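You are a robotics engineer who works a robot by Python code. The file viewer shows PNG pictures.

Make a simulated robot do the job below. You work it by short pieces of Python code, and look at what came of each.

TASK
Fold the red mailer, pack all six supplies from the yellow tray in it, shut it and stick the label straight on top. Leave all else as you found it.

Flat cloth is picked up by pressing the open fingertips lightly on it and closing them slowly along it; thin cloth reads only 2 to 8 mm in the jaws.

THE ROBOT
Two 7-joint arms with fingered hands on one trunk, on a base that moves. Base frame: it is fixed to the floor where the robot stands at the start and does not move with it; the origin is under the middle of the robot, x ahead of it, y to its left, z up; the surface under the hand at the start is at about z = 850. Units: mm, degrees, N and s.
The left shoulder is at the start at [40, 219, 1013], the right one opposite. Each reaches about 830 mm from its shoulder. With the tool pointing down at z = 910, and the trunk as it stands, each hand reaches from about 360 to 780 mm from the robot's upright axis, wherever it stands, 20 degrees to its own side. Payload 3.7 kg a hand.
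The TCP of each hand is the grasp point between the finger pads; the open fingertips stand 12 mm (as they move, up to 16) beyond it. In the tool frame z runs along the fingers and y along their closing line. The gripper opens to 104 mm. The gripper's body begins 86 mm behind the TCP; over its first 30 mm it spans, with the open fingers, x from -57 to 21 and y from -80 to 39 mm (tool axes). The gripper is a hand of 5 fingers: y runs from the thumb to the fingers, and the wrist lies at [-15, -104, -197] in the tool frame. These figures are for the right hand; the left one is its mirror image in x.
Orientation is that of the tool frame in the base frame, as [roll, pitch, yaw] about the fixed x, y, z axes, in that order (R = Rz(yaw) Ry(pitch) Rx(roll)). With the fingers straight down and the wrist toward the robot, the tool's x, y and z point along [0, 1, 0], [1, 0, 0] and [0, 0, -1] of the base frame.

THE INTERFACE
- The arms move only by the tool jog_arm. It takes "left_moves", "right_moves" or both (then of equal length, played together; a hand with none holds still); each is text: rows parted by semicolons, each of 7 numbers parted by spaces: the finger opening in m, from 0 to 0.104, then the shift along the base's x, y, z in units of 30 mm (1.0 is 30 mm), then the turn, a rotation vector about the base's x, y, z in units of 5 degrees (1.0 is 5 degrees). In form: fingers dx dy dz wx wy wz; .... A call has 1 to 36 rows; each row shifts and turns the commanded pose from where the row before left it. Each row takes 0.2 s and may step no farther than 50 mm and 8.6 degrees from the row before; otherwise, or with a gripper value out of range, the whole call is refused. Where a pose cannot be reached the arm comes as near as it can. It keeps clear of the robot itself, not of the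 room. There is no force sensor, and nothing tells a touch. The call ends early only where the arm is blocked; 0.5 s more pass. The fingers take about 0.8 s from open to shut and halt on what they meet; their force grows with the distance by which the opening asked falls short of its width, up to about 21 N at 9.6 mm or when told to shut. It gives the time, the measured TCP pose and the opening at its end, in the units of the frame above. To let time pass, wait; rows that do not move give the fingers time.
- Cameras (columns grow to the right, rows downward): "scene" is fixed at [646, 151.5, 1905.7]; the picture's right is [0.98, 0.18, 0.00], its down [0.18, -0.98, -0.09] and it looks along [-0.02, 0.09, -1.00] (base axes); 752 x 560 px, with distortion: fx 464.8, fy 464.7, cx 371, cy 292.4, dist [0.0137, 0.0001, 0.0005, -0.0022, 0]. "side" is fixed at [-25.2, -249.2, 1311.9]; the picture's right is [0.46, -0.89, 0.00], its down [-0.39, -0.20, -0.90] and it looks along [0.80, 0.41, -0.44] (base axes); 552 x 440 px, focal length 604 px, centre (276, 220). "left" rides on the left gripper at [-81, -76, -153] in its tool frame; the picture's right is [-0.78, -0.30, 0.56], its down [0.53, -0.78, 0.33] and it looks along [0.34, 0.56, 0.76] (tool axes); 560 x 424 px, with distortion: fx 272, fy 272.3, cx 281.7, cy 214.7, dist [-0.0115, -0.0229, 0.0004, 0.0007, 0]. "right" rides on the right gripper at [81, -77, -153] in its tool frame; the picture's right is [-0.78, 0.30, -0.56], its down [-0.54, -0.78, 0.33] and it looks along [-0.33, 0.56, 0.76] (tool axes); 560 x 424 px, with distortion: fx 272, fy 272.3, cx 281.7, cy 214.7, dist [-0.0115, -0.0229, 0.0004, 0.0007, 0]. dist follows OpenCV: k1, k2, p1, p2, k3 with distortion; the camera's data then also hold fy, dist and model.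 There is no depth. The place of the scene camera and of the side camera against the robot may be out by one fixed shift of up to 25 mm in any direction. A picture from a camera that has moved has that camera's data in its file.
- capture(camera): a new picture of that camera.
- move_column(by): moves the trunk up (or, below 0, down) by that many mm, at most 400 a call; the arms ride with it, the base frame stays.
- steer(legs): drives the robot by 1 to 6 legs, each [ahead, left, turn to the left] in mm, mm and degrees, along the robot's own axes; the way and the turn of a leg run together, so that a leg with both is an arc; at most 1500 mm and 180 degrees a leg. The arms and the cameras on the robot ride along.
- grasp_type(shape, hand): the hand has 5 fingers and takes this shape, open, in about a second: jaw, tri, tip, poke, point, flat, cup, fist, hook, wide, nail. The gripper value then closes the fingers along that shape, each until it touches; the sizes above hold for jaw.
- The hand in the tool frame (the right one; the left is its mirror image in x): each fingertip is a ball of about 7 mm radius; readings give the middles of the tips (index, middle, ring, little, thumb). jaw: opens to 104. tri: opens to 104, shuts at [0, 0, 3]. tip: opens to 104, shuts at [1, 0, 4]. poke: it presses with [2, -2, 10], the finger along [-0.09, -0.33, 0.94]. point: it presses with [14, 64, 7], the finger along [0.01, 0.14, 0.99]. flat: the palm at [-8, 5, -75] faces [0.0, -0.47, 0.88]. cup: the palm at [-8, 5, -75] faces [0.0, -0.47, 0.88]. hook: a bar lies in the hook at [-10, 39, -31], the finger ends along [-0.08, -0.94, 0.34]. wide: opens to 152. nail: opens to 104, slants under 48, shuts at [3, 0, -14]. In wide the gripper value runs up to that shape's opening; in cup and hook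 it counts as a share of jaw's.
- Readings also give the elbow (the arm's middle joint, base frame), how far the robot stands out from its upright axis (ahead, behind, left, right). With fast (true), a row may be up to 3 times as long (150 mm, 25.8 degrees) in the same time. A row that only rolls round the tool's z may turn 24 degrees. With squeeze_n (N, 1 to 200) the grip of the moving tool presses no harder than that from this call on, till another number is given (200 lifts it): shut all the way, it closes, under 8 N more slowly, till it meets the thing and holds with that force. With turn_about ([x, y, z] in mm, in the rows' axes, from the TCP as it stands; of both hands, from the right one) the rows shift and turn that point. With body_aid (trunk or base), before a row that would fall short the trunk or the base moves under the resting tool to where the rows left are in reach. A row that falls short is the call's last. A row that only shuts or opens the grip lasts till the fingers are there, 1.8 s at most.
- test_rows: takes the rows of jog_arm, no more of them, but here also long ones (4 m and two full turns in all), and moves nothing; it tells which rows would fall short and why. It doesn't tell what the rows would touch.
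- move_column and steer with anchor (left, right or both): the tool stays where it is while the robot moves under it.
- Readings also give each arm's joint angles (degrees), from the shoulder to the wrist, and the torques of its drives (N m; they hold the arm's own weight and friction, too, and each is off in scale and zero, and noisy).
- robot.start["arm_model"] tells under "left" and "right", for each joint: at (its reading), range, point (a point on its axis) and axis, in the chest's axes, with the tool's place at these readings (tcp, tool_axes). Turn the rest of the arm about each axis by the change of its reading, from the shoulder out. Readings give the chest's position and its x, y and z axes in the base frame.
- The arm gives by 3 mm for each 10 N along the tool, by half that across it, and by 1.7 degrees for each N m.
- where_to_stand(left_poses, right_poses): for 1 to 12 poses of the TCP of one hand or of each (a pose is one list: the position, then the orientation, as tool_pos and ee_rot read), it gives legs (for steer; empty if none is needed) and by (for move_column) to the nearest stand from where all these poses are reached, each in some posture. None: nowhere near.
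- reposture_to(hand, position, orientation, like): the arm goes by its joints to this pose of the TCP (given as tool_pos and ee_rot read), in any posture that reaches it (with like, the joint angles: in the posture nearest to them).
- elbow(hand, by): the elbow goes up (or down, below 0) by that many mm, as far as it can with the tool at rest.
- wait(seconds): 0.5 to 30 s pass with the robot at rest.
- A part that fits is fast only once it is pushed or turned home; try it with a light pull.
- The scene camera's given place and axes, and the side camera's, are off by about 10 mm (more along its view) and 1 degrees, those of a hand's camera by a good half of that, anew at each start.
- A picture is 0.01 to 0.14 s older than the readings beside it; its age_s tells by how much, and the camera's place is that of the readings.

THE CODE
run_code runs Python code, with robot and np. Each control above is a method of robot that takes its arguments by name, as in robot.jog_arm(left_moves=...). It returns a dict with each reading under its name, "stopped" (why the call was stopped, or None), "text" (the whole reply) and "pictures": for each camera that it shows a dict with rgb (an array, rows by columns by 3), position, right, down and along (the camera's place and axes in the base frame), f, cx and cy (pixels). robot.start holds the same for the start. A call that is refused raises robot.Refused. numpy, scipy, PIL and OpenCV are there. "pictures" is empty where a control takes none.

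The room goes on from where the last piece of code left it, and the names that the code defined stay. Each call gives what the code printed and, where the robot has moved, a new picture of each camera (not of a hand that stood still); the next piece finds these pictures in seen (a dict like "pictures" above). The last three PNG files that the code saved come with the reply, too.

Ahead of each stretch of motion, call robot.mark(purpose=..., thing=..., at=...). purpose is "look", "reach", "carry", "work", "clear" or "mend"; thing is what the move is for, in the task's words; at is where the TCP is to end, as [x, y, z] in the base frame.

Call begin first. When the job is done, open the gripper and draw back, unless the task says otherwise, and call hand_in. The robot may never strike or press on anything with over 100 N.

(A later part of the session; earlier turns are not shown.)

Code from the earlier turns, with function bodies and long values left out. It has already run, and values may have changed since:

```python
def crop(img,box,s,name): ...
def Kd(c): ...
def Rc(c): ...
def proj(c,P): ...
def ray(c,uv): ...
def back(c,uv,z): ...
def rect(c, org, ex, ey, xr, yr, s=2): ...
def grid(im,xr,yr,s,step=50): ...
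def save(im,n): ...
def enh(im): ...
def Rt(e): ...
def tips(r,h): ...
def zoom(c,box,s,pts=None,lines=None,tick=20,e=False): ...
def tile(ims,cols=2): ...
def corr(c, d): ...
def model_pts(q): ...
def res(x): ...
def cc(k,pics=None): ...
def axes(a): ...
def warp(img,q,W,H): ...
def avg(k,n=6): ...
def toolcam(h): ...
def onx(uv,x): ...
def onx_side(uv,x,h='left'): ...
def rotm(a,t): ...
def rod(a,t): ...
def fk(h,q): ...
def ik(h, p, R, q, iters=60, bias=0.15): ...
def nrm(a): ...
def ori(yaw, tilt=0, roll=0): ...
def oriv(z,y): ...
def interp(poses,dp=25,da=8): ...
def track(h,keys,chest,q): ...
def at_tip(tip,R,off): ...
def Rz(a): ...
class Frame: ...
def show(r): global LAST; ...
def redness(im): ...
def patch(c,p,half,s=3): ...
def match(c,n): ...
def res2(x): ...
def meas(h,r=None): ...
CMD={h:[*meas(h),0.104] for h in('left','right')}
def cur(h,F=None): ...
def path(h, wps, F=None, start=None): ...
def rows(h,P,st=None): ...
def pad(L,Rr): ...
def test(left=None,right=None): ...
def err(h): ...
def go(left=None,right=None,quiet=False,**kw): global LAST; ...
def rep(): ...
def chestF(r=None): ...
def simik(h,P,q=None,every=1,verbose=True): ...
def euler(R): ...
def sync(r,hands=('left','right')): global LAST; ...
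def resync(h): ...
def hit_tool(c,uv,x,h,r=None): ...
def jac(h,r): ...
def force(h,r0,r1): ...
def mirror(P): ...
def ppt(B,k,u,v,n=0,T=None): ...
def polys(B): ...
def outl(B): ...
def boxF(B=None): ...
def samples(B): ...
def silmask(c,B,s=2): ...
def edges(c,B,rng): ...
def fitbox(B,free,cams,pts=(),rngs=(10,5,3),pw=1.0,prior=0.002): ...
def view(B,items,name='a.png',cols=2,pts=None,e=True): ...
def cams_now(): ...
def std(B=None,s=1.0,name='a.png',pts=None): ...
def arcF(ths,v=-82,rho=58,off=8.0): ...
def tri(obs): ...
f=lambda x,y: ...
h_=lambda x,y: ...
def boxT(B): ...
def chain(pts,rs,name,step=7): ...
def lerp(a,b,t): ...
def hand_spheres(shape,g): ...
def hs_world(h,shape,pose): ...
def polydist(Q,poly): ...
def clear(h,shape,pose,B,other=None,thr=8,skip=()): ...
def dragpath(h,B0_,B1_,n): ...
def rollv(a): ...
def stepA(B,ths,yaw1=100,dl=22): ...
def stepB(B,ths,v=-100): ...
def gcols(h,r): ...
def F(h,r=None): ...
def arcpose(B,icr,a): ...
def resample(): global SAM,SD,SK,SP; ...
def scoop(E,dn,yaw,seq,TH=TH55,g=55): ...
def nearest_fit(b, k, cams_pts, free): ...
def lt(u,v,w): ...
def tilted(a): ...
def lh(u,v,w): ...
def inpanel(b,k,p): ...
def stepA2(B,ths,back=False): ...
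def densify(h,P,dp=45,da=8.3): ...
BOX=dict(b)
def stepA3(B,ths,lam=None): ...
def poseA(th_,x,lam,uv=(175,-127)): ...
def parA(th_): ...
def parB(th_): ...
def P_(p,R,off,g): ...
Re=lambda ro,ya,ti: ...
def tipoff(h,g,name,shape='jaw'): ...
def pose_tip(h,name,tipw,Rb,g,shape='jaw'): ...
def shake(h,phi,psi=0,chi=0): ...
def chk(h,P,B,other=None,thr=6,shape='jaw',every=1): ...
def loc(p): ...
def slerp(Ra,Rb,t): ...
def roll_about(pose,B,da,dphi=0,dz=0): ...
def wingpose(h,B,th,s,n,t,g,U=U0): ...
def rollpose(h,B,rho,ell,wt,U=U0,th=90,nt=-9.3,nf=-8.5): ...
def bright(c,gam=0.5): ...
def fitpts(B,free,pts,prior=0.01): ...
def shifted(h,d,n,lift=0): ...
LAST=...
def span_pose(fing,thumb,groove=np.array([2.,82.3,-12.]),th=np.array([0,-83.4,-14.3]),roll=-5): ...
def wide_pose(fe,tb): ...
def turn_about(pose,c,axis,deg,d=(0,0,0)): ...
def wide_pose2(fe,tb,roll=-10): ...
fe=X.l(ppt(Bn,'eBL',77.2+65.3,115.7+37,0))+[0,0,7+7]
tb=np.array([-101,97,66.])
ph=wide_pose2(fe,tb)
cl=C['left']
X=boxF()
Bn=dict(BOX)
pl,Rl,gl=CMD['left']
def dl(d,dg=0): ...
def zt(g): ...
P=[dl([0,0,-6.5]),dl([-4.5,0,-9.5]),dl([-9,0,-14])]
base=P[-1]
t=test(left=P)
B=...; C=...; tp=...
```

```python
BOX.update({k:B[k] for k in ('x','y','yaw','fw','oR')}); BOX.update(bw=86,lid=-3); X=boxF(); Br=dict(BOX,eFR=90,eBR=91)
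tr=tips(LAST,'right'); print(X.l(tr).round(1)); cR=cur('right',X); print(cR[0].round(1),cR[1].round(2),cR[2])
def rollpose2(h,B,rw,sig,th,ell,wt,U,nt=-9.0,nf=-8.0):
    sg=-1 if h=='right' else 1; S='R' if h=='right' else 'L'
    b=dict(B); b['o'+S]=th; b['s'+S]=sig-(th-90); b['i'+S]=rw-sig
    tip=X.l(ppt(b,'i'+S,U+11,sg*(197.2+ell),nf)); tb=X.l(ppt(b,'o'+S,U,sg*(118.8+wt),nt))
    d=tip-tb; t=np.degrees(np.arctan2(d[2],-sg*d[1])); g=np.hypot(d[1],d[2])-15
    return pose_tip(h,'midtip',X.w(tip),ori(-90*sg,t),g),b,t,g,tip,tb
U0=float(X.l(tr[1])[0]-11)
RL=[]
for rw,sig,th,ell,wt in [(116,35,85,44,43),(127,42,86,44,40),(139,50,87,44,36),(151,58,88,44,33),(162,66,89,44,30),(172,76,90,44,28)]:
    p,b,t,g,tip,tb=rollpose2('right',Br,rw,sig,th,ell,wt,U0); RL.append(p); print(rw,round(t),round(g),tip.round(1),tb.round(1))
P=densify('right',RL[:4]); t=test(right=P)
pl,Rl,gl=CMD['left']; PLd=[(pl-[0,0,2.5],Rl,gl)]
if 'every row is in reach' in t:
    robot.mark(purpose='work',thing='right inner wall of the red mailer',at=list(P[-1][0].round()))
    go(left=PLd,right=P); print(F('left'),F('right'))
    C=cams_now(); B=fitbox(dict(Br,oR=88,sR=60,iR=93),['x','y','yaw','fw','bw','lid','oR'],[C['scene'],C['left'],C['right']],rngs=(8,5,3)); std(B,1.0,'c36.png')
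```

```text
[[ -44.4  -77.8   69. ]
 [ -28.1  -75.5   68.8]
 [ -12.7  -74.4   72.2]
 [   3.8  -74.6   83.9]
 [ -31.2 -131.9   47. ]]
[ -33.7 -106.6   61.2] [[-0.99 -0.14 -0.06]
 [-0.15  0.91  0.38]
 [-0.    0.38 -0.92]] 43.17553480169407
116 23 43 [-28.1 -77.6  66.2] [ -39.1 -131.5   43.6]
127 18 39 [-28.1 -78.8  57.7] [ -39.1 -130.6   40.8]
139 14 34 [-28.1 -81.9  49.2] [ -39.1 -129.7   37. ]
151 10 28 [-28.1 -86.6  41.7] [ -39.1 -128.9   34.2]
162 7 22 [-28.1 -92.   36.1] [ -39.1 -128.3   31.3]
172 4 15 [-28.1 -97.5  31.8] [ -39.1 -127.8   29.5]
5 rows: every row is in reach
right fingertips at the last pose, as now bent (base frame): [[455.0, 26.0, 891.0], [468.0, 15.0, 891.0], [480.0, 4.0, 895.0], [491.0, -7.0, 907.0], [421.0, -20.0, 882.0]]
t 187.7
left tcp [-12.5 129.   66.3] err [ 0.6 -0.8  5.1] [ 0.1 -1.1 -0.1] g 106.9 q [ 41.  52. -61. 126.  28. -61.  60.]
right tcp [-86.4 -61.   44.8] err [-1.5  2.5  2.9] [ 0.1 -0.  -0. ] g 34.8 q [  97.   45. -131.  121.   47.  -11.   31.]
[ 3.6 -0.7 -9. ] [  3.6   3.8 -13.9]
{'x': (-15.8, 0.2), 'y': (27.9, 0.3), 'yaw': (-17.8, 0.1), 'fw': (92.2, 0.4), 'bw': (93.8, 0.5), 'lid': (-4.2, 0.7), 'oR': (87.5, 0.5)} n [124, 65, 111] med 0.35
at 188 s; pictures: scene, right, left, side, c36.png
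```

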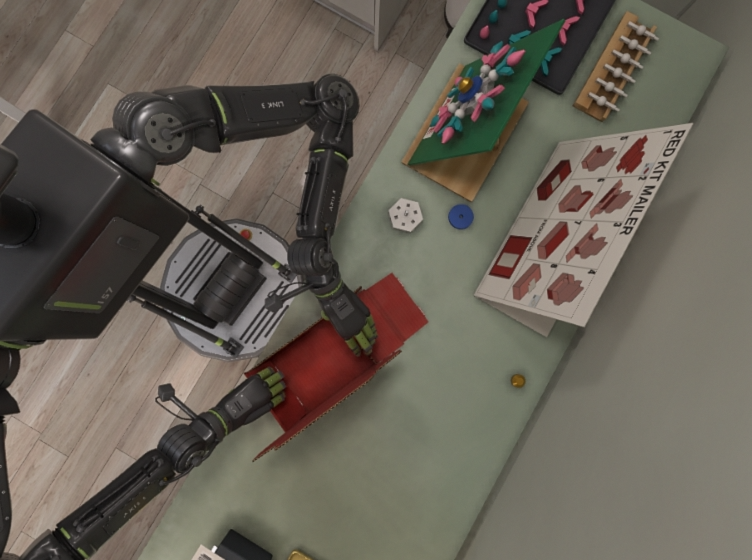

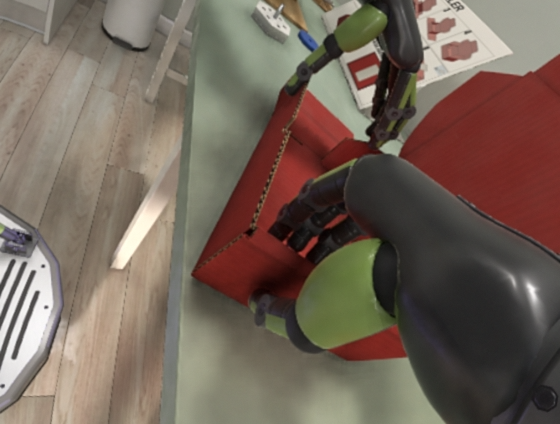

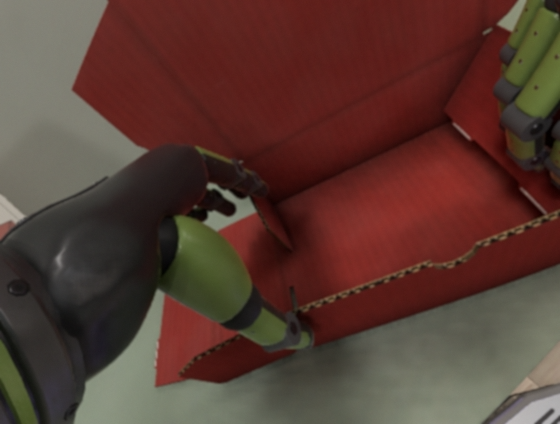

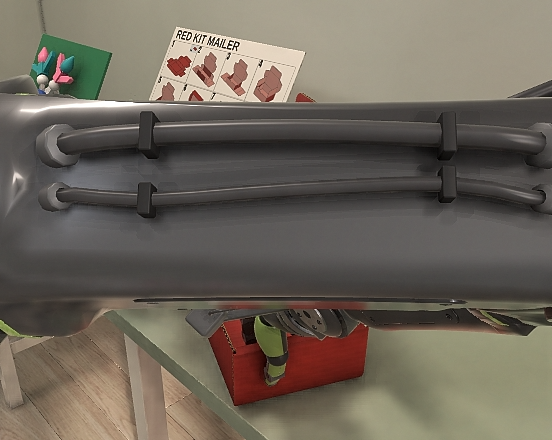

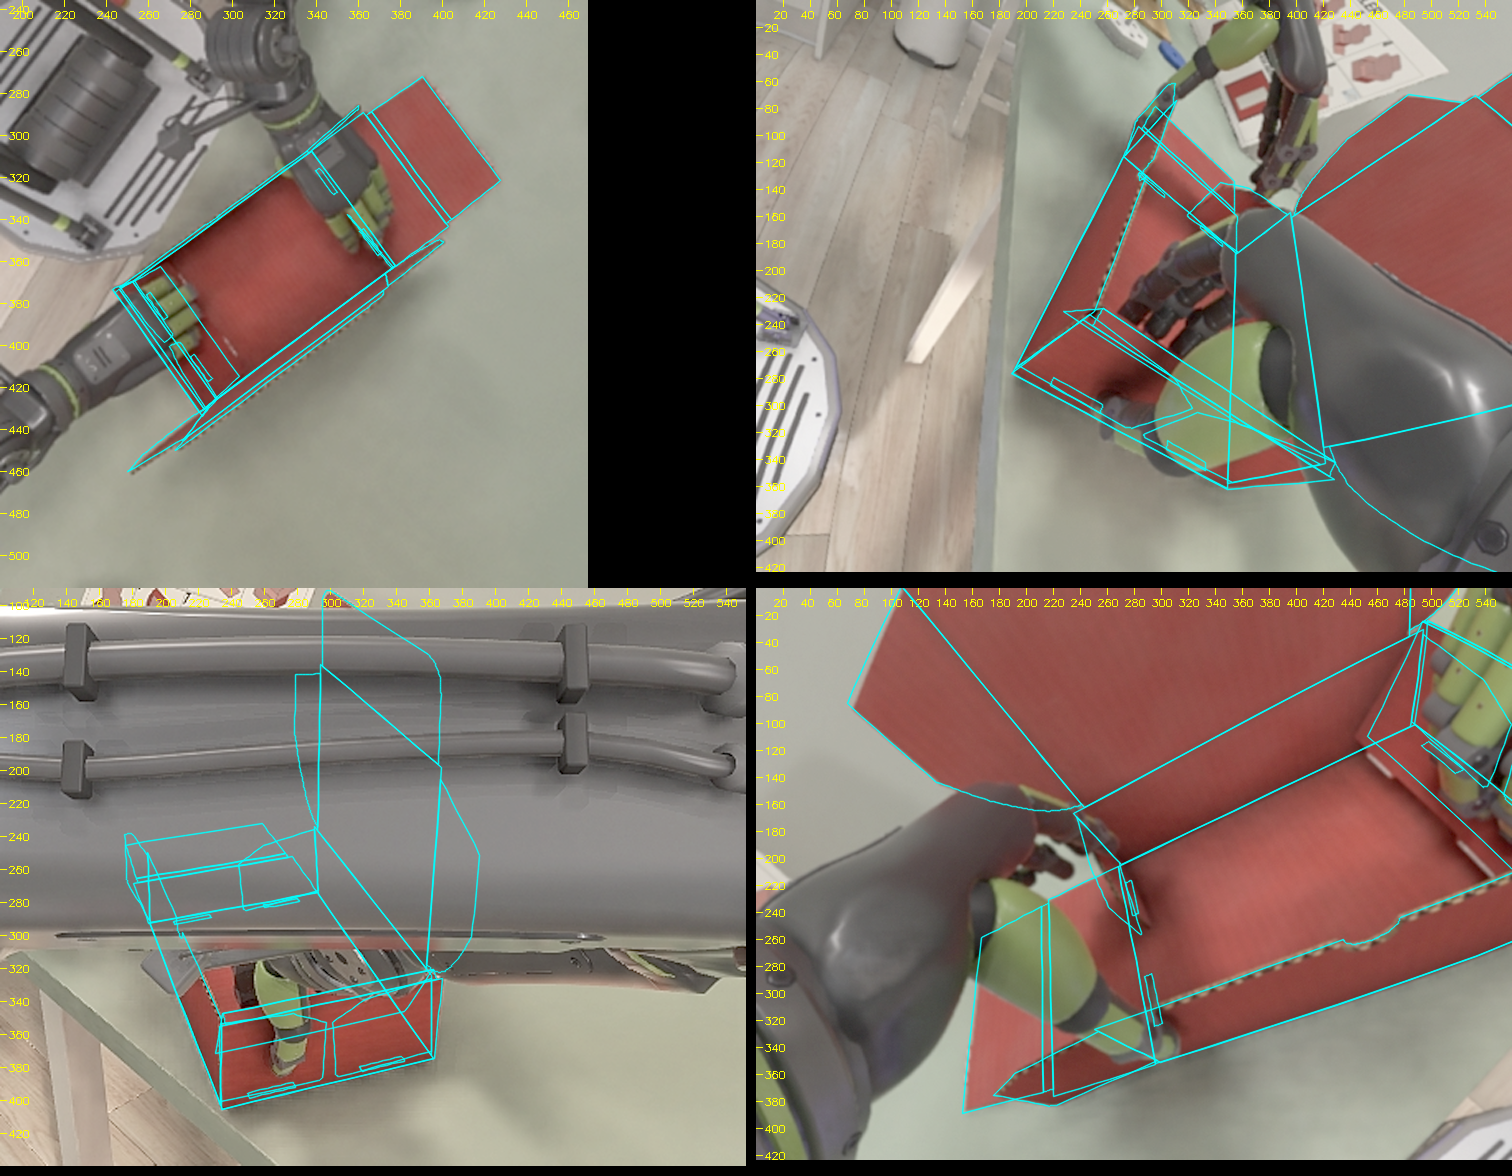

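```python
cl=C['left']; cr=C['right']
tp=tips(LAST,'left'); tr=tips(LAST,'right')
print([inpanel(B,'eBL',t_) for t_ in tp[:4]],inpanel(B,'fw',tp[4]),np.array(LAST['left_fingertips']),np.array(LAST['right_fingertips']))
pts=[(cl,'iR',71,-265.6,-1.5,(444,113)),(cl,'iR',73.3,-197.2,-1.5,(487,33)),(cl,'iR',55,-269,-1.5,(452,124)),(cl,'iR',27,-269,-1.5,(470,141))]
b=fitpts(dict(B,sR=50,iR=95),['sR','iR'],pts)
print([inpanel(b,'iR',t_) for t_ in tr[:4]],inpanel(b,'oR',tr[4]))
view(None,[(bright(cl,0.6),(420,10,560,230),3.6),(bright(cr,0.6),(180,190,300,310),6.6)],'c37.png',e=False)
```

```text
[array([151.5, 160.4,  17.5]), array([150.9, 151.7,   1.5]), array([148.8, 159.1, -15.1]), array([163.5, 163.6, -34.8])] [-131.8   93.    -7.9] [[ -6.   56.8   2.9]
 [  9.9  65.5   1.6]
 [ 26.6  58.    0.3]
 [ 43.6  54.8 -17.7]
 [  0.2 -56.3   1.7]] [[  6.1  23.4   4.1]
 [-11.4  26.1   3. ]
 [-26.5  21.6   0.4]
 [-42.7  23.6 -11.7]
 [ -0.5 -23.1   2.1]]
{'sR': 91.7, 'iR': 55.3} [-0.5  0.1  3.3 -3.5 -0.7  1.9  0.8  3.4]
[array([ -46.5, -238.1,   -9.9]), array([ -29. , -238.4,  -13. ]), array([ -13.8, -234.2,  -10.2]), array([   2.4, -224.2,  -17.3])] [ -39.3 -156.3   -8.2]
at 188 s; pictures: c37.png
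```

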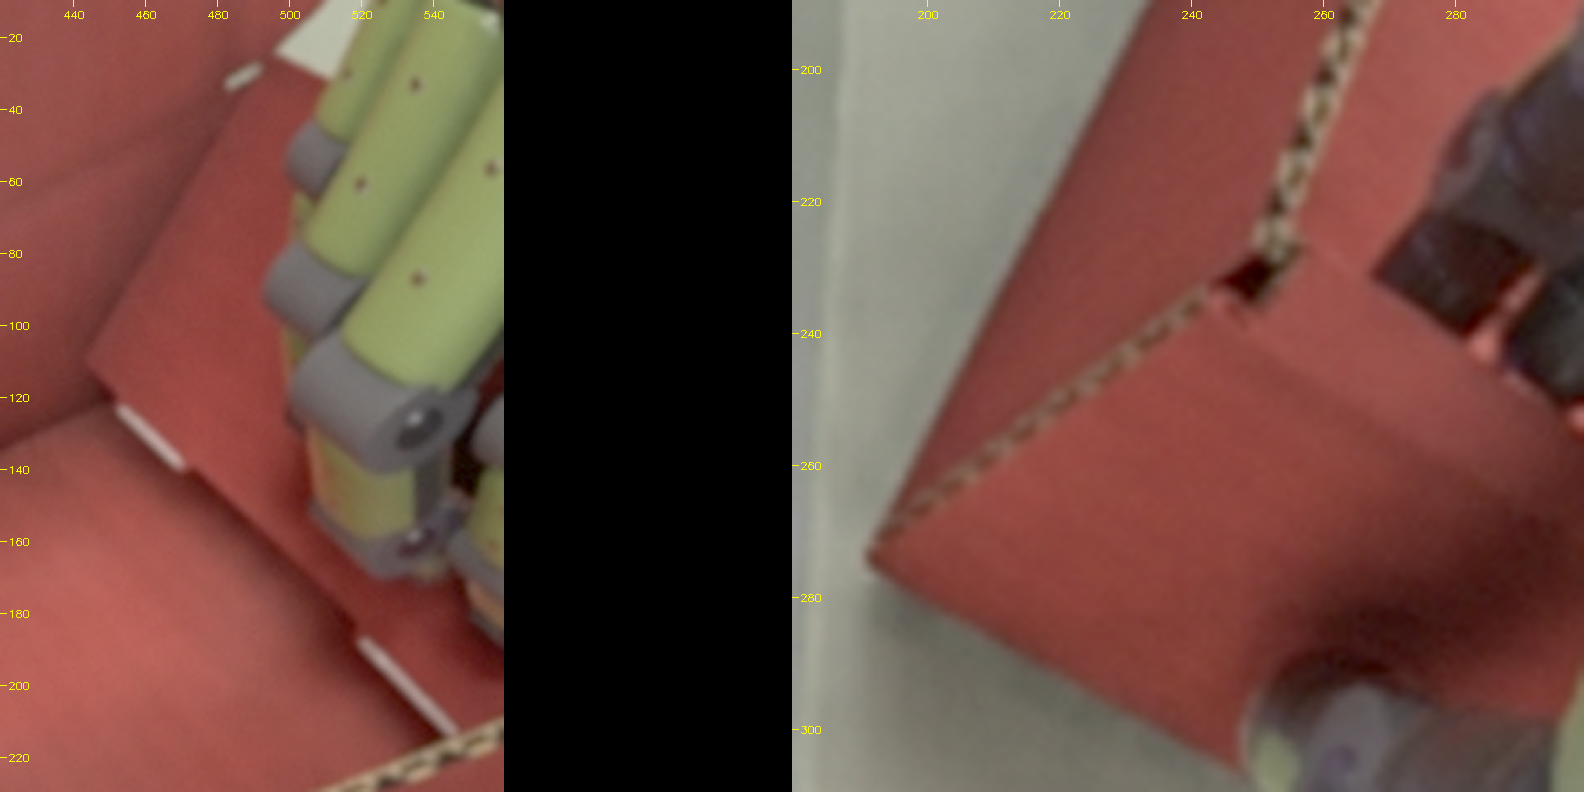

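```python
BOX.update({k:B[k] for k in ('x','y','yaw','oR')}); BOX.update(fw=90,bw=90,lid=-2); X=boxF(); Br=dict(BOX,eFR=90,eBR=91)
U0=float(X.l(tr[1])[0]-11)
RL=[]
for rw,sig,th,ell,wt in [(160,66,89,43,31),(170,76,90,43,29)]:
    p,b,t,g,tip,tb=rollpose2('right',Br,rw,sig,th,ell,wt,U0); RL.append(p); print(rw,round(t),round(g),X.l(p[0]).round(1))
RL.append((X.w([U0,-114.5,32]),X.R@ori(90,1),0.008)); RL.append((X.w([U0,-114.5,31]),X.R@ori(90,0),0.0)); RL.append(RL[-1])
P=densify('right',RL); t=test(right=P)
if 'every row is in reach' in t:
    robot.mark(purpose='work',thing='right inner wall of the red mailer',at=list(P[-1][0].round()))
    r=go(right=P); print(F('left'),F('right')); print(r['text'][-600:])
    print(np.array(LAST['left_fingertips']),np.array(LAST['right_fingertips']))
    C=cams_now(); B=fitbox(dict(Br,oR=90,sR=85,iR=92),['x','y','yaw','fw','bw','lid','oR'],[C['scene'],C['left'],C['right']],rngs=(8,5,3)); std(B,1.0,'c38.png')
    view(None,[(bright(C['left'],0.6),(420,10,560,230),3.6),(bright(C['right'],0.6),(180,180,330,310),6)],'c39.png',e=False)
```

```text
160 8 23 [ -40.  -109.7   39. ]
170 5 17 [ -40.  -111.8   35.8]
5 rows: every row is in reach
right fingertips at the last pose, as now bent (base frame): [[446.0, 19.0, 875.0], [460.0, 9.0, 876.0], [469.0, -5.0, 879.0], [482.0, -15.0, 891.0], [419.0, -18.0, 878.0]]
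t 189.3
left tcp [-10.1 130.   65.8] err [3.  0.1 4.6] [-0.1 -1.4 -0.2] g 98.0 q [ 42.  53. -62. 126.  28. -61.  61.]
right tcp [-89.2 -62.7  35.2] err [-0.4  6.2  4.2] [ 0.4 -0.2 -0. ] g 33.6 q [  99.   40. -131.  121.   58.  -21.   27.]
[ 0.2  0.7 -8.4] [  3.    2.9 -19. ]
ertips: [[5.4, 25.1, 4.4], [-11.4, 26.1, 3.0], [-27.9, 23.0, 1.0], [-42.7, 23.6, -11.7], [-0.1, -20.9, 2.3]]
right_joint angles: [99.0, 39.6, -130.7, 120.9, 57.7, -20.7, 26.7]
right_joint torques: [5.56, -0.18, -0.81, 0.28, 0.27, -1.32, -0.1]
right_elbow: [228.0, -277.7, 1245.0]
right joints allow a turn about the tool's z of: [140.0, 0.0]
trunk travel left (down, up): [-459.0, 13.0]
robot x, y, heading: [141.4, 213.8, -25.0]
stands out: [522.0, 301.0, 535.0, 484.0]
chest position: [137.9, 217.2, 1219.8]
chest axes: [[0.9038, -0.4279, -0.0007], [0.4279, 0.9038, -0.0014], [0.0012, 0.0009, 1.0]]
[[ -6.1  53.8   3.8]
 [  9.9  63.1   1.1]
 [ 26.2  50.   -0.5]
 [ 43.2  48.6 -15.4]
 [  0.3 -59.    1.9]] [[  5.4  25.1   4.4]
 [-11.4  26.1   3. ]
 [-27.9  23.    1. ]
 [-42.7  23.6 -11.7]
 [ -0.1 -20.9   2.3]]
{'x': (-14.6, 0.1), 'y': (27.7, 0.3), 'yaw': (-17.9, 0.1), 'fw': (90.6, 0.5), 'bw': (94.4, 0.5), 'lid': (-15.6, 0.7), 'oR': (89.9, 0.5)} n [140, 69, 107] med 0.36
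at 190 s; pictures: scene, right, left, side, c38.png, c39.png
```

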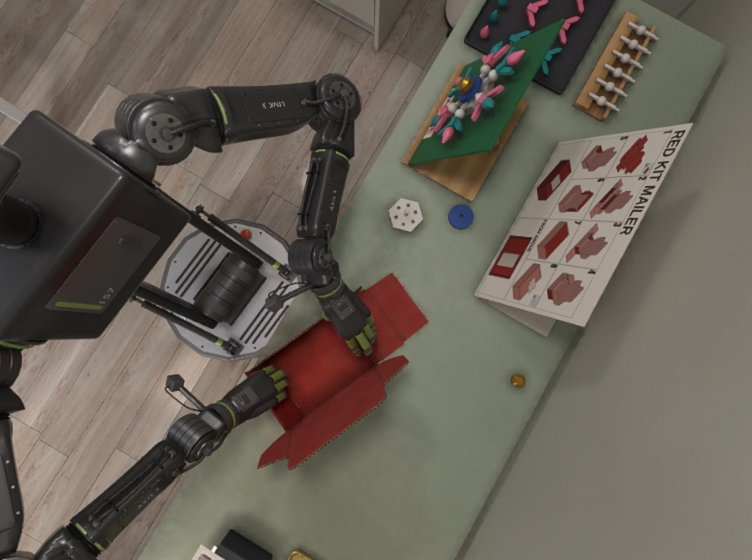

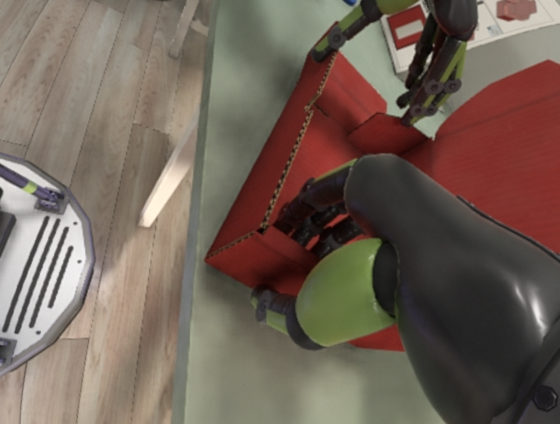

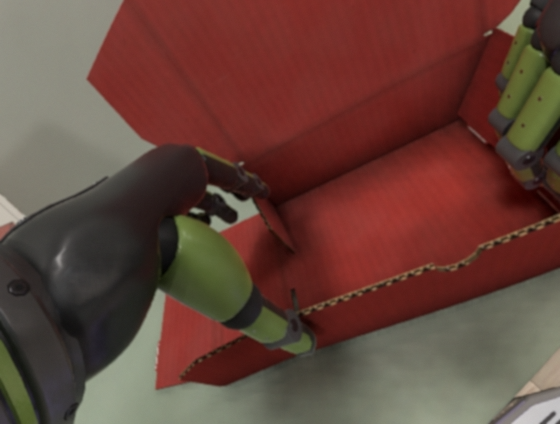

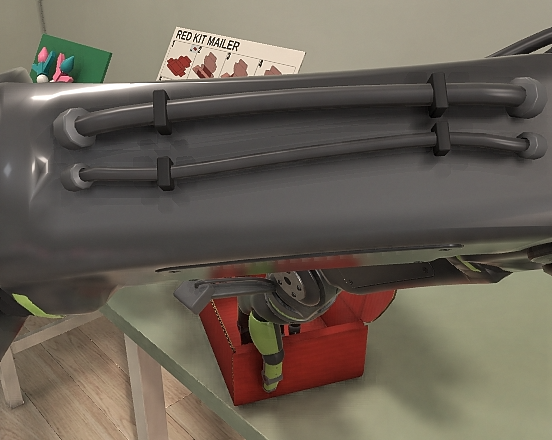

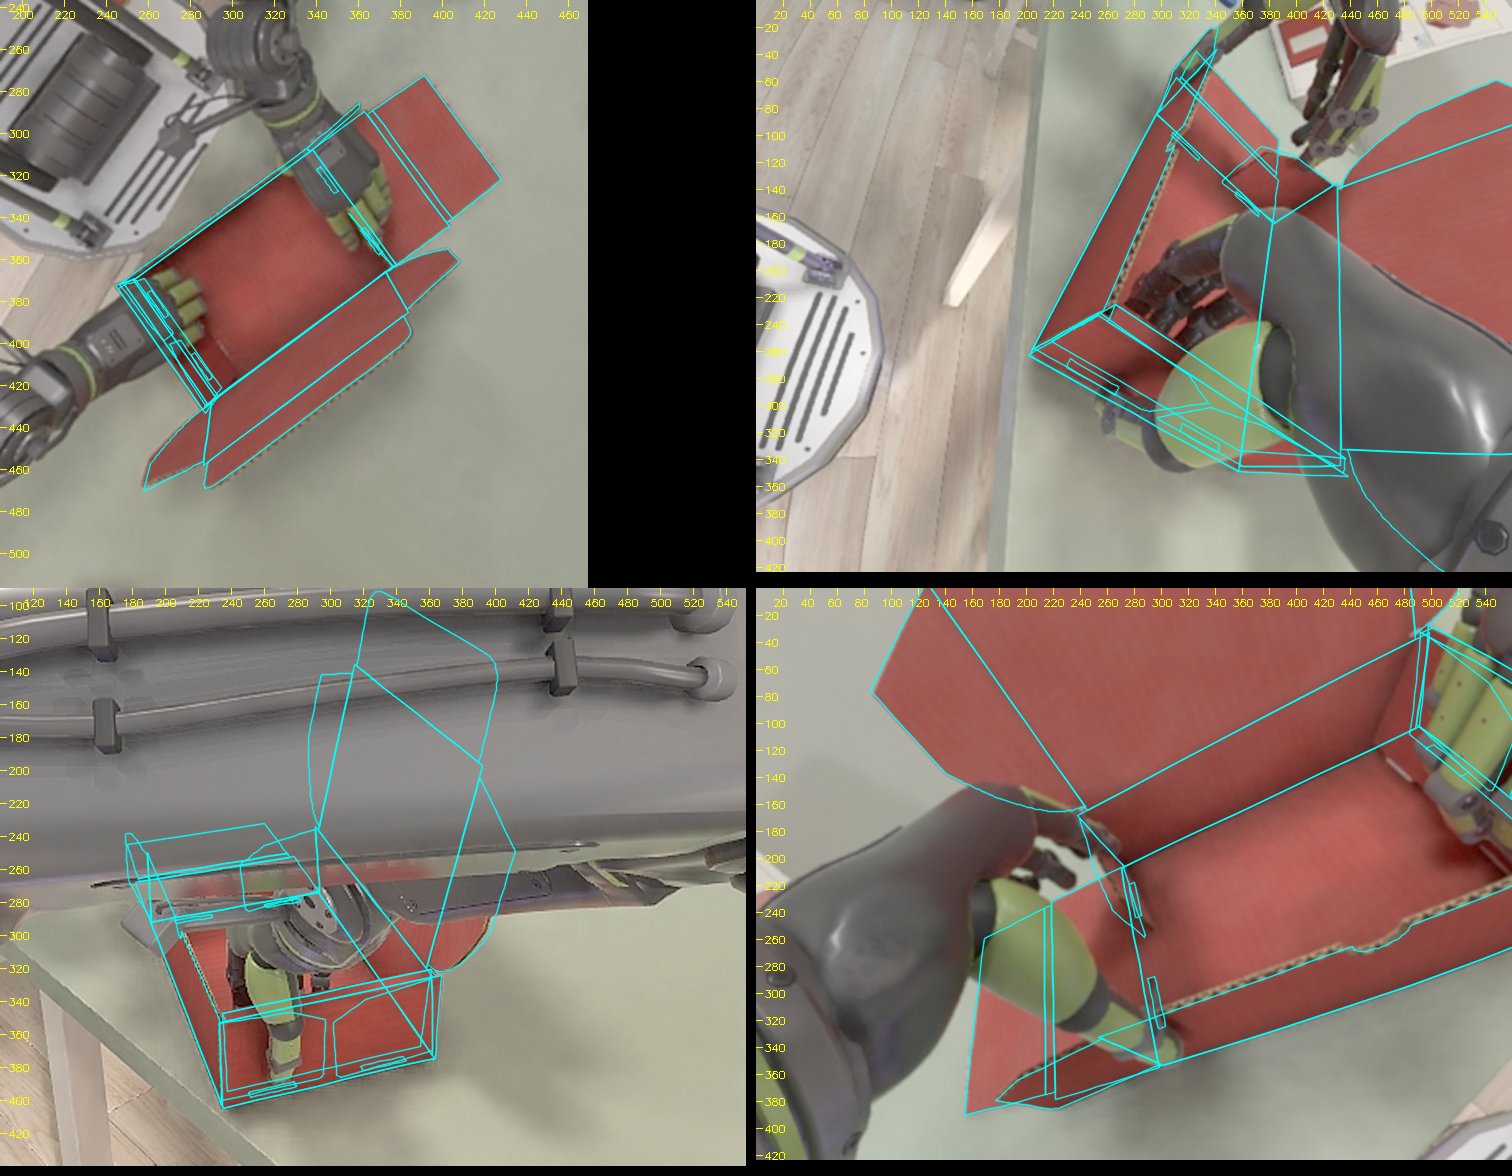

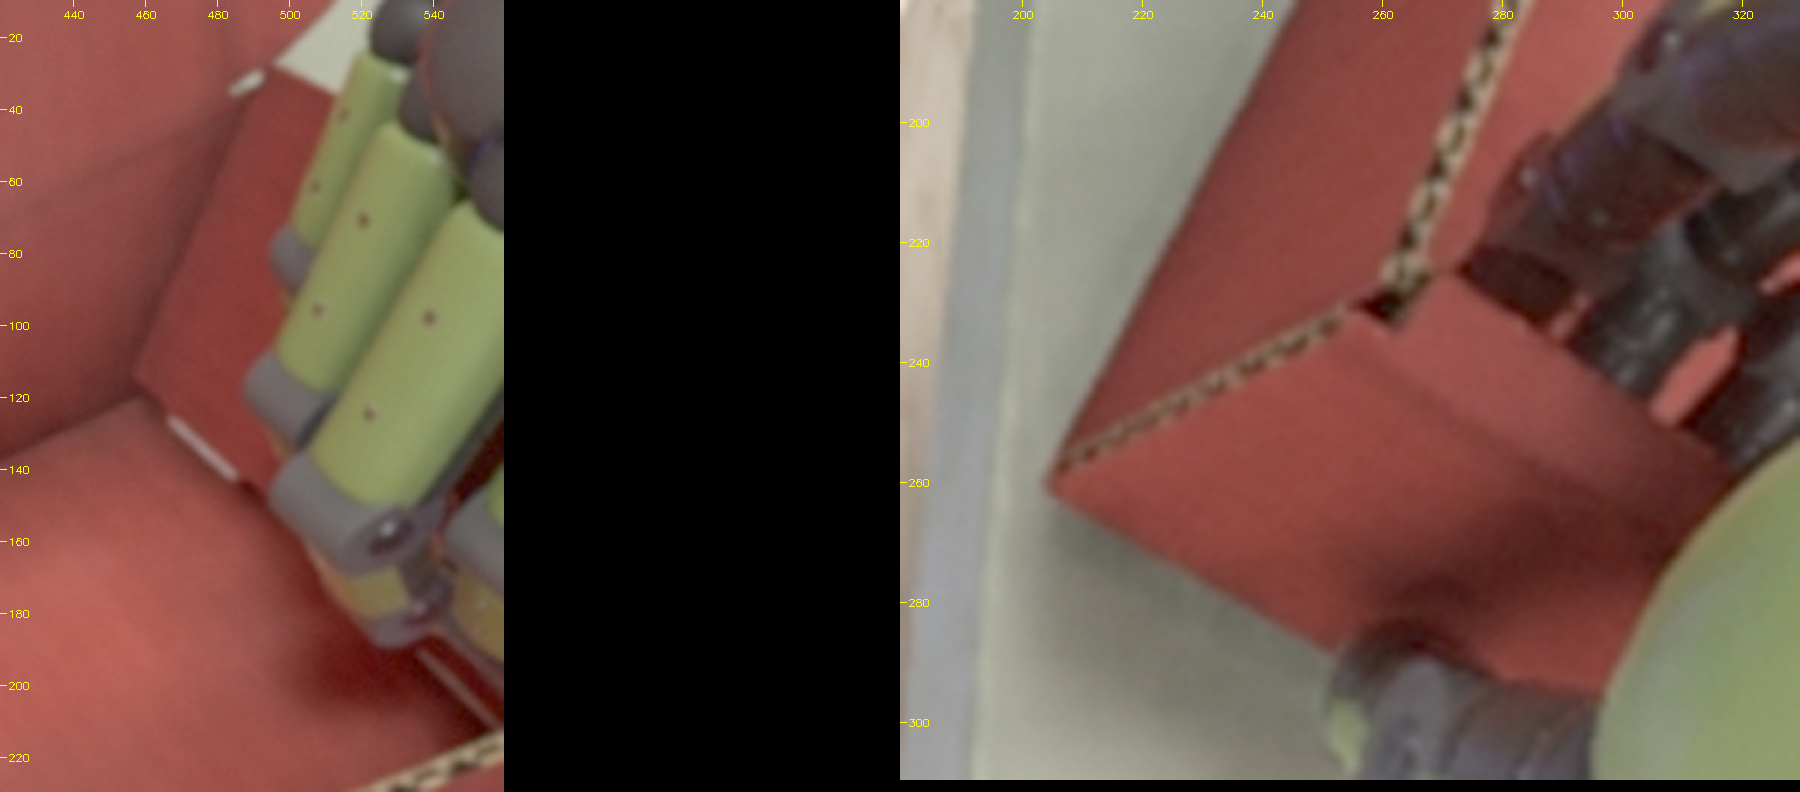

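```python
cl=C['left']; cr=C['right']; tr=tips(LAST,'right')
pts=[(cl,'iR',71,-265.6,-1.5,(457,114)),(cl,'iR',55,-269,-1.5,(467,126)),(cl,'iR',27,-269,-1.5,(485,142)),(cl,'iR',-27,-269,-1.5,(536,190)),
     (cr,'oR',-77.6,-189.7,-1.5,(255,231)),(cr,'sR',-73.3,-189.7,-1.5,(261.5,234.5)),(cr,'sR',-73.3,-197.2,-1.5,(270.5,224.5)),(cr,'base',-78.5,-120,-1.5,(204,261))]
b=fitpts(dict(B,sR=60,iR=95),['y','oR','sR','iR'],pts)
Xb=boxF(b)
print('tab',Xb.l(ppt(b,'iR',40,-269,0)).round(1),'c2',Xb.l(ppt(b,'iR',40,-197.2,0)).round(1))
print([inpanel(b,'iR',t_) for t_ in tr[:4]],inpanel(b,'oR',tr[4]),Xb.l(tr).round(1))
for s in (50,60,70,80,90):
    bb=fitpts(dict(b,sR=s),['iR'],pts[:4]); print(s,Xb.l(ppt(bb,'iR',40,-269,0)).round(1),inpanel(bb,'iR',tr[1]),proj(cr,ppt(bb,'sR',-73.3,-197.2,-1.5)).round(1))
```

```text
{'y': 29.6, 'oR': 90.3, 'sR': 44.5, 'iR': 111.3} [-0.  -1.9 -1.1 -1.1  1.4  1.4 -0.5 -0.8 -2.5  0.3 -0.3  0.1  0.3 -2.1 -5.   0.1]
tab [ 40.  -84.1  12.1] c2 [  40.  -113.1   77.7]
[array([ -48. , -251.1,   -6.1]), array([ -31.2, -250.2,   -7.7]), array([ -14.7, -247.1,   -5.7]), array([   0.1, -235.7,  -11.3])] [ -42.4 -150.   -13.1] [[ -48.   -85.7   31. ]
 [ -31.2  -84.7   32.4]
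 [ -14.7  -87.8   34.4]
 [   0.1  -87.2   47.1]
 [ -42.4 -131.7   32.8]]
{'iR': 106.4} [ 0.1 -1.2 -1.  -0.5  1.5  2.  -0.6 -0.2]
50 [ 40.  -84.2  11.3] [ -31.2 -249.4   -7.9] [270.7 221.7]
{'iR': 97.3} [ 0.4 -0.  -0.7  0.7  1.7  3.2 -0.6  0.9]
60 [ 40.  -84.5   9.7] [ -31.2 -248.    -8.5] [270.3 220.7]
{'iR': 88.1} [ 0.7  1.2 -0.4  1.9  2.   4.4 -0.6  2. ]
70 [ 40.  -84.9   8.2] [ -31.2 -246.6   -9.1] [269.6 220.1]
{'iR': 78.6} [ 1.   2.3 -0.   3.   2.2  5.5 -0.6  3.1]
80 [ 40.  -85.2   6.7] [ -31.2 -245.2   -9.8] [268.7 219.9]
{'iR': 69.0} [ 1.3  3.4  0.3  4.1  2.4  6.6 -0.6  4.2]
90 [ 40.  -85.6   5.2] [ -31.2 -243.9  -10.4] [267.6 220.2]
at 190 s; pictures: none, as the robot has not moved
```

```python
pl,Rl,gl=CMD['left']
robot.mark(purpose='work',thing='front and back walls of the red mailer',at=list((pl+[0,0,4]).round()))
r=go(left=[(pl+[0,0,2],Rl,gl),(pl+[0,0,4],Rl,gl),(pl+[0,0,4],Rl,gl)],squeeze_n=3); print(F('left'),F('right'))
print(np.array(LAST['left_fingertips']),np.array(LAST['right_fingertips']))
C=cams_now(); B=fitbox(dict(B,sR=50,iR=110),['x','y','yaw','fw','bw','lid','oR'],[C['scene'],C['left'],C['right']],rngs=(12,8,5,3)); std(B,1.0,'c40.png')
```

```text
t 190.6
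left tcp [-11.6 129.4  68.6] err [ 1.6 -0.5  3.4] [ 0.3 -1.   0. ] g 99.3 q [ 42.  53. -62. 126.  29. -61.  61.]
right tcp [-89.2 -67.2  28.5] err [-0.3  1.7 -2.5] [-0.5  0.4 -0.2] g 23.3 q [  98.   39. -131.  121.   57.  -21.   27.]
[ 2.4 -0.5 -4.5] [ 2.6  4.2 -9.5]
[[ -5.6  55.    4.1]
 [ 10.1  59.    1.9]
 [ 26.2  50.   -0.5]
 [ 43.2  48.6 -15.4]
 [  0.3 -59.    1.9]] [[  6.4  16.9   3.8]
 [-11.3  19.3   3. ]
 [-28.7  20.9   0.1]
 [-42.1  18.2 -11.3]
 [  0.7 -12.    0.4]]
{'x': (-14.6, 0.2), 'y': (27.3, 0.3), 'yaw': (-17.7, 0.1), 'fw': (90.9, 0.5), 'bw': (93.3, 0.5), 'lid': (-2.5, 0.7), 'oR': (90.6, 0.3)} n [138, 64, 104] med 0.41
at 191 s; pictures: scene, right, side, c40.png
```

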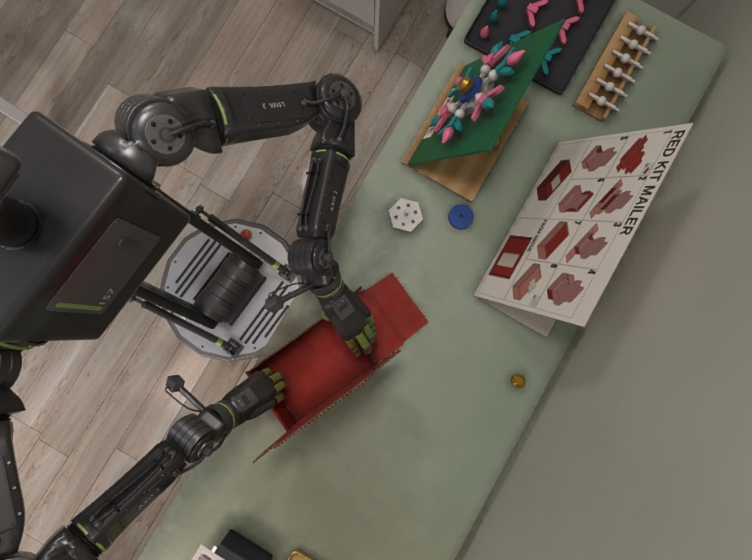

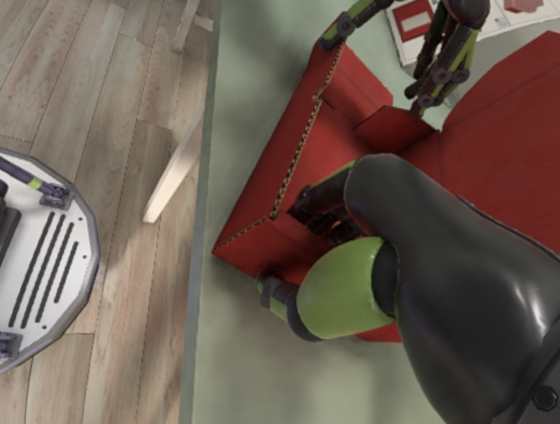

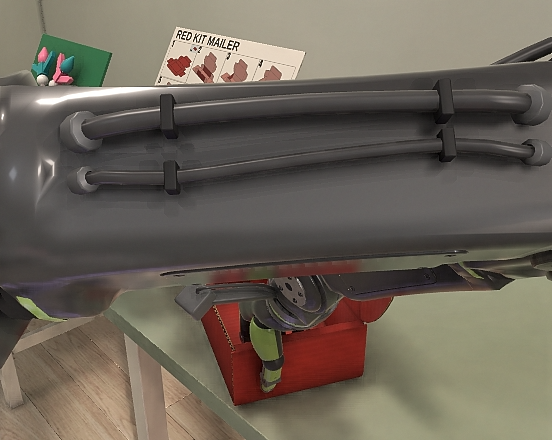

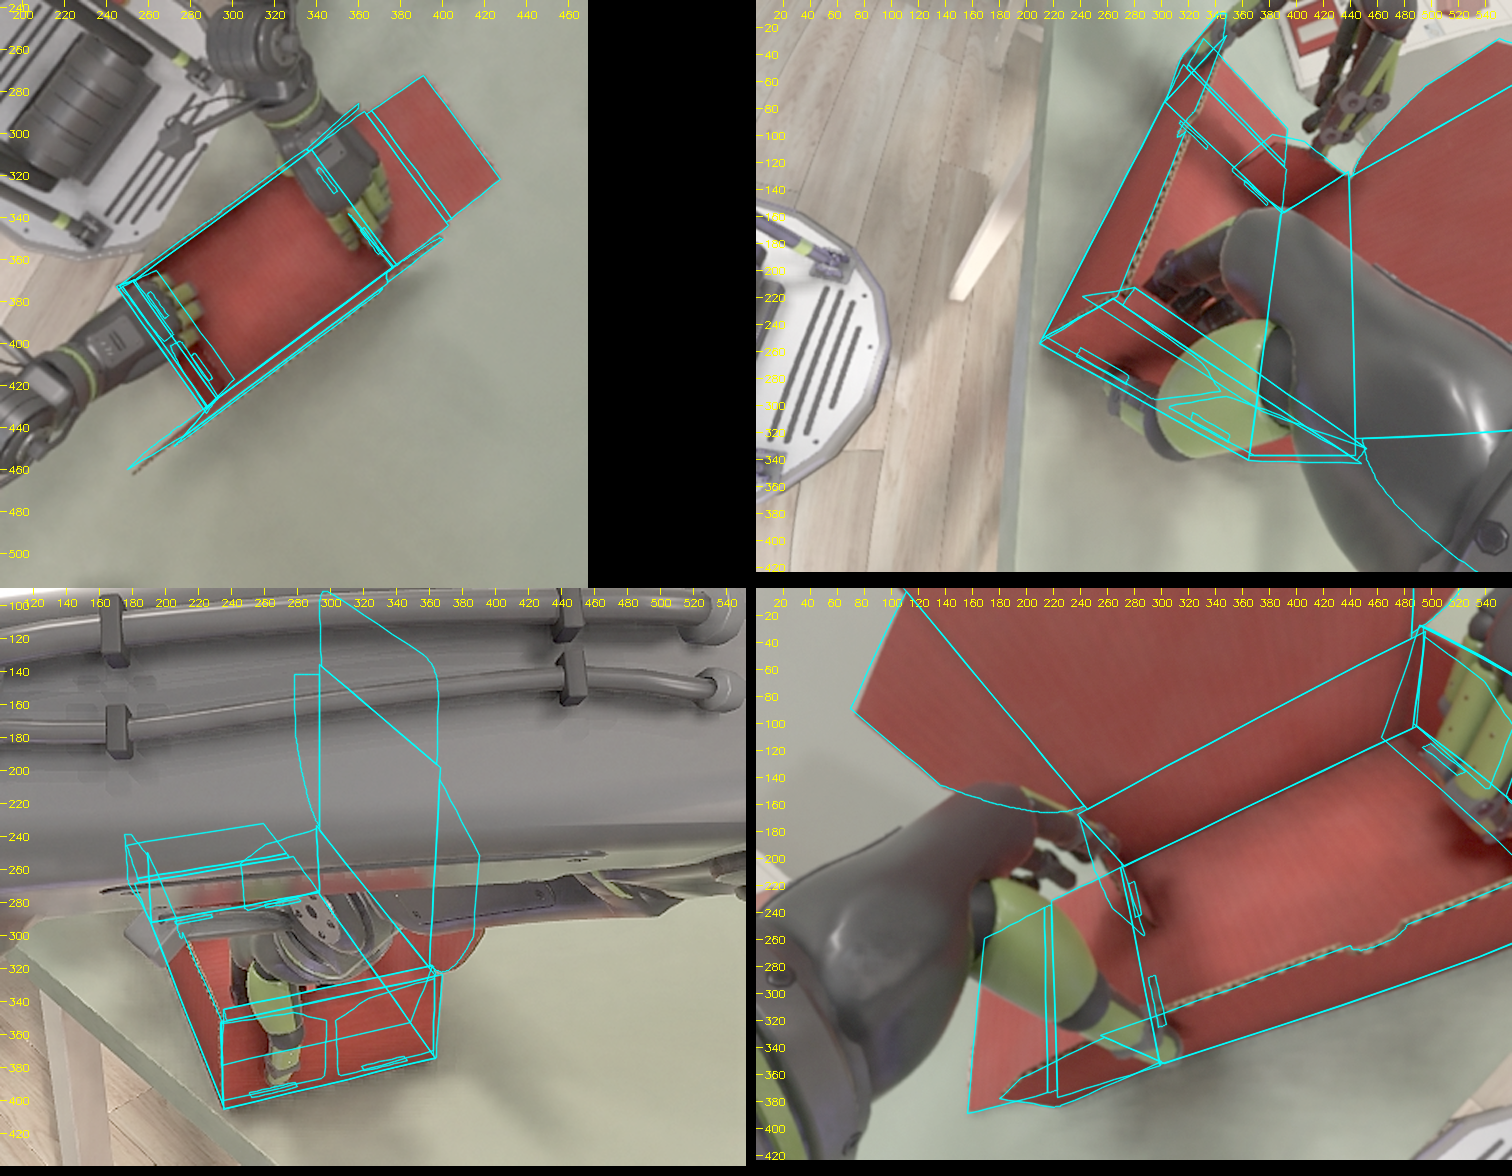

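```python
LAST=robot.wait(seconds=0.5); rep(); print(F('left'),F('right'))
print(np.array(LAST['left_fingertips']),np.array(LAST['right_fingertips'])); print([l for l in LAST['text'].split('\n') if 'click' in l.lower() or 'sound' in l.lower() or 'hear' in l.lower()])
C=cams_now(); cl=C['left']; cr=C['right']; tr=tips(LAST,'right'); Xb=boxF(B); print(Xb.l(tr).round(1))
view(None,[(bright(cl,0.5),(440,10,560,230),4),(bright(cr,0.6),(190,180,330,300),6)],'c41.png',e=False)
```

```text
t 191.9
left tcp [-11.4 129.6  68.8] err [ 1.7 -0.3  3.6] [ 0.2 -0.8 -0.1] g 99.2 q [ 43.  53. -62. 126.  29. -61.  60.]
right tcp [-89.5 -67.6  28.7] err [-0.7  1.3 -2.3] [-0.4  0.3 -0.1] g 11.5 q [  98.   40. -131.  121.   58.  -21.   27.]
[ 0.6 -0.7 -3.7] [  5.9   8.7 -11. ]
[[ -5.6  55.    4.1]
 [ 11.1  58.8   2.8]
 [ 26.2  50.   -0.5]
 [ 43.2  48.6 -15.4]
 [  0.6 -57.7   2.1]] [[  6.   11.    4.6]
 [-11.1  11.7   3.2]
 [-26.9  13.9  -0.9]
 [-42.4  11.5 -11.7]
 [  0.4  -6.7   0.5]]
[]
[[ -48.5 -102.2   24. ]
 [ -31.4 -101.6   25.4]
 [ -15.6  -99.4   29.4]
 [  -0.1 -101.8   40.2]
 [ -43.  -119.9   28.3]]
at 192 s; pictures: scene, right, side, c41.png
```

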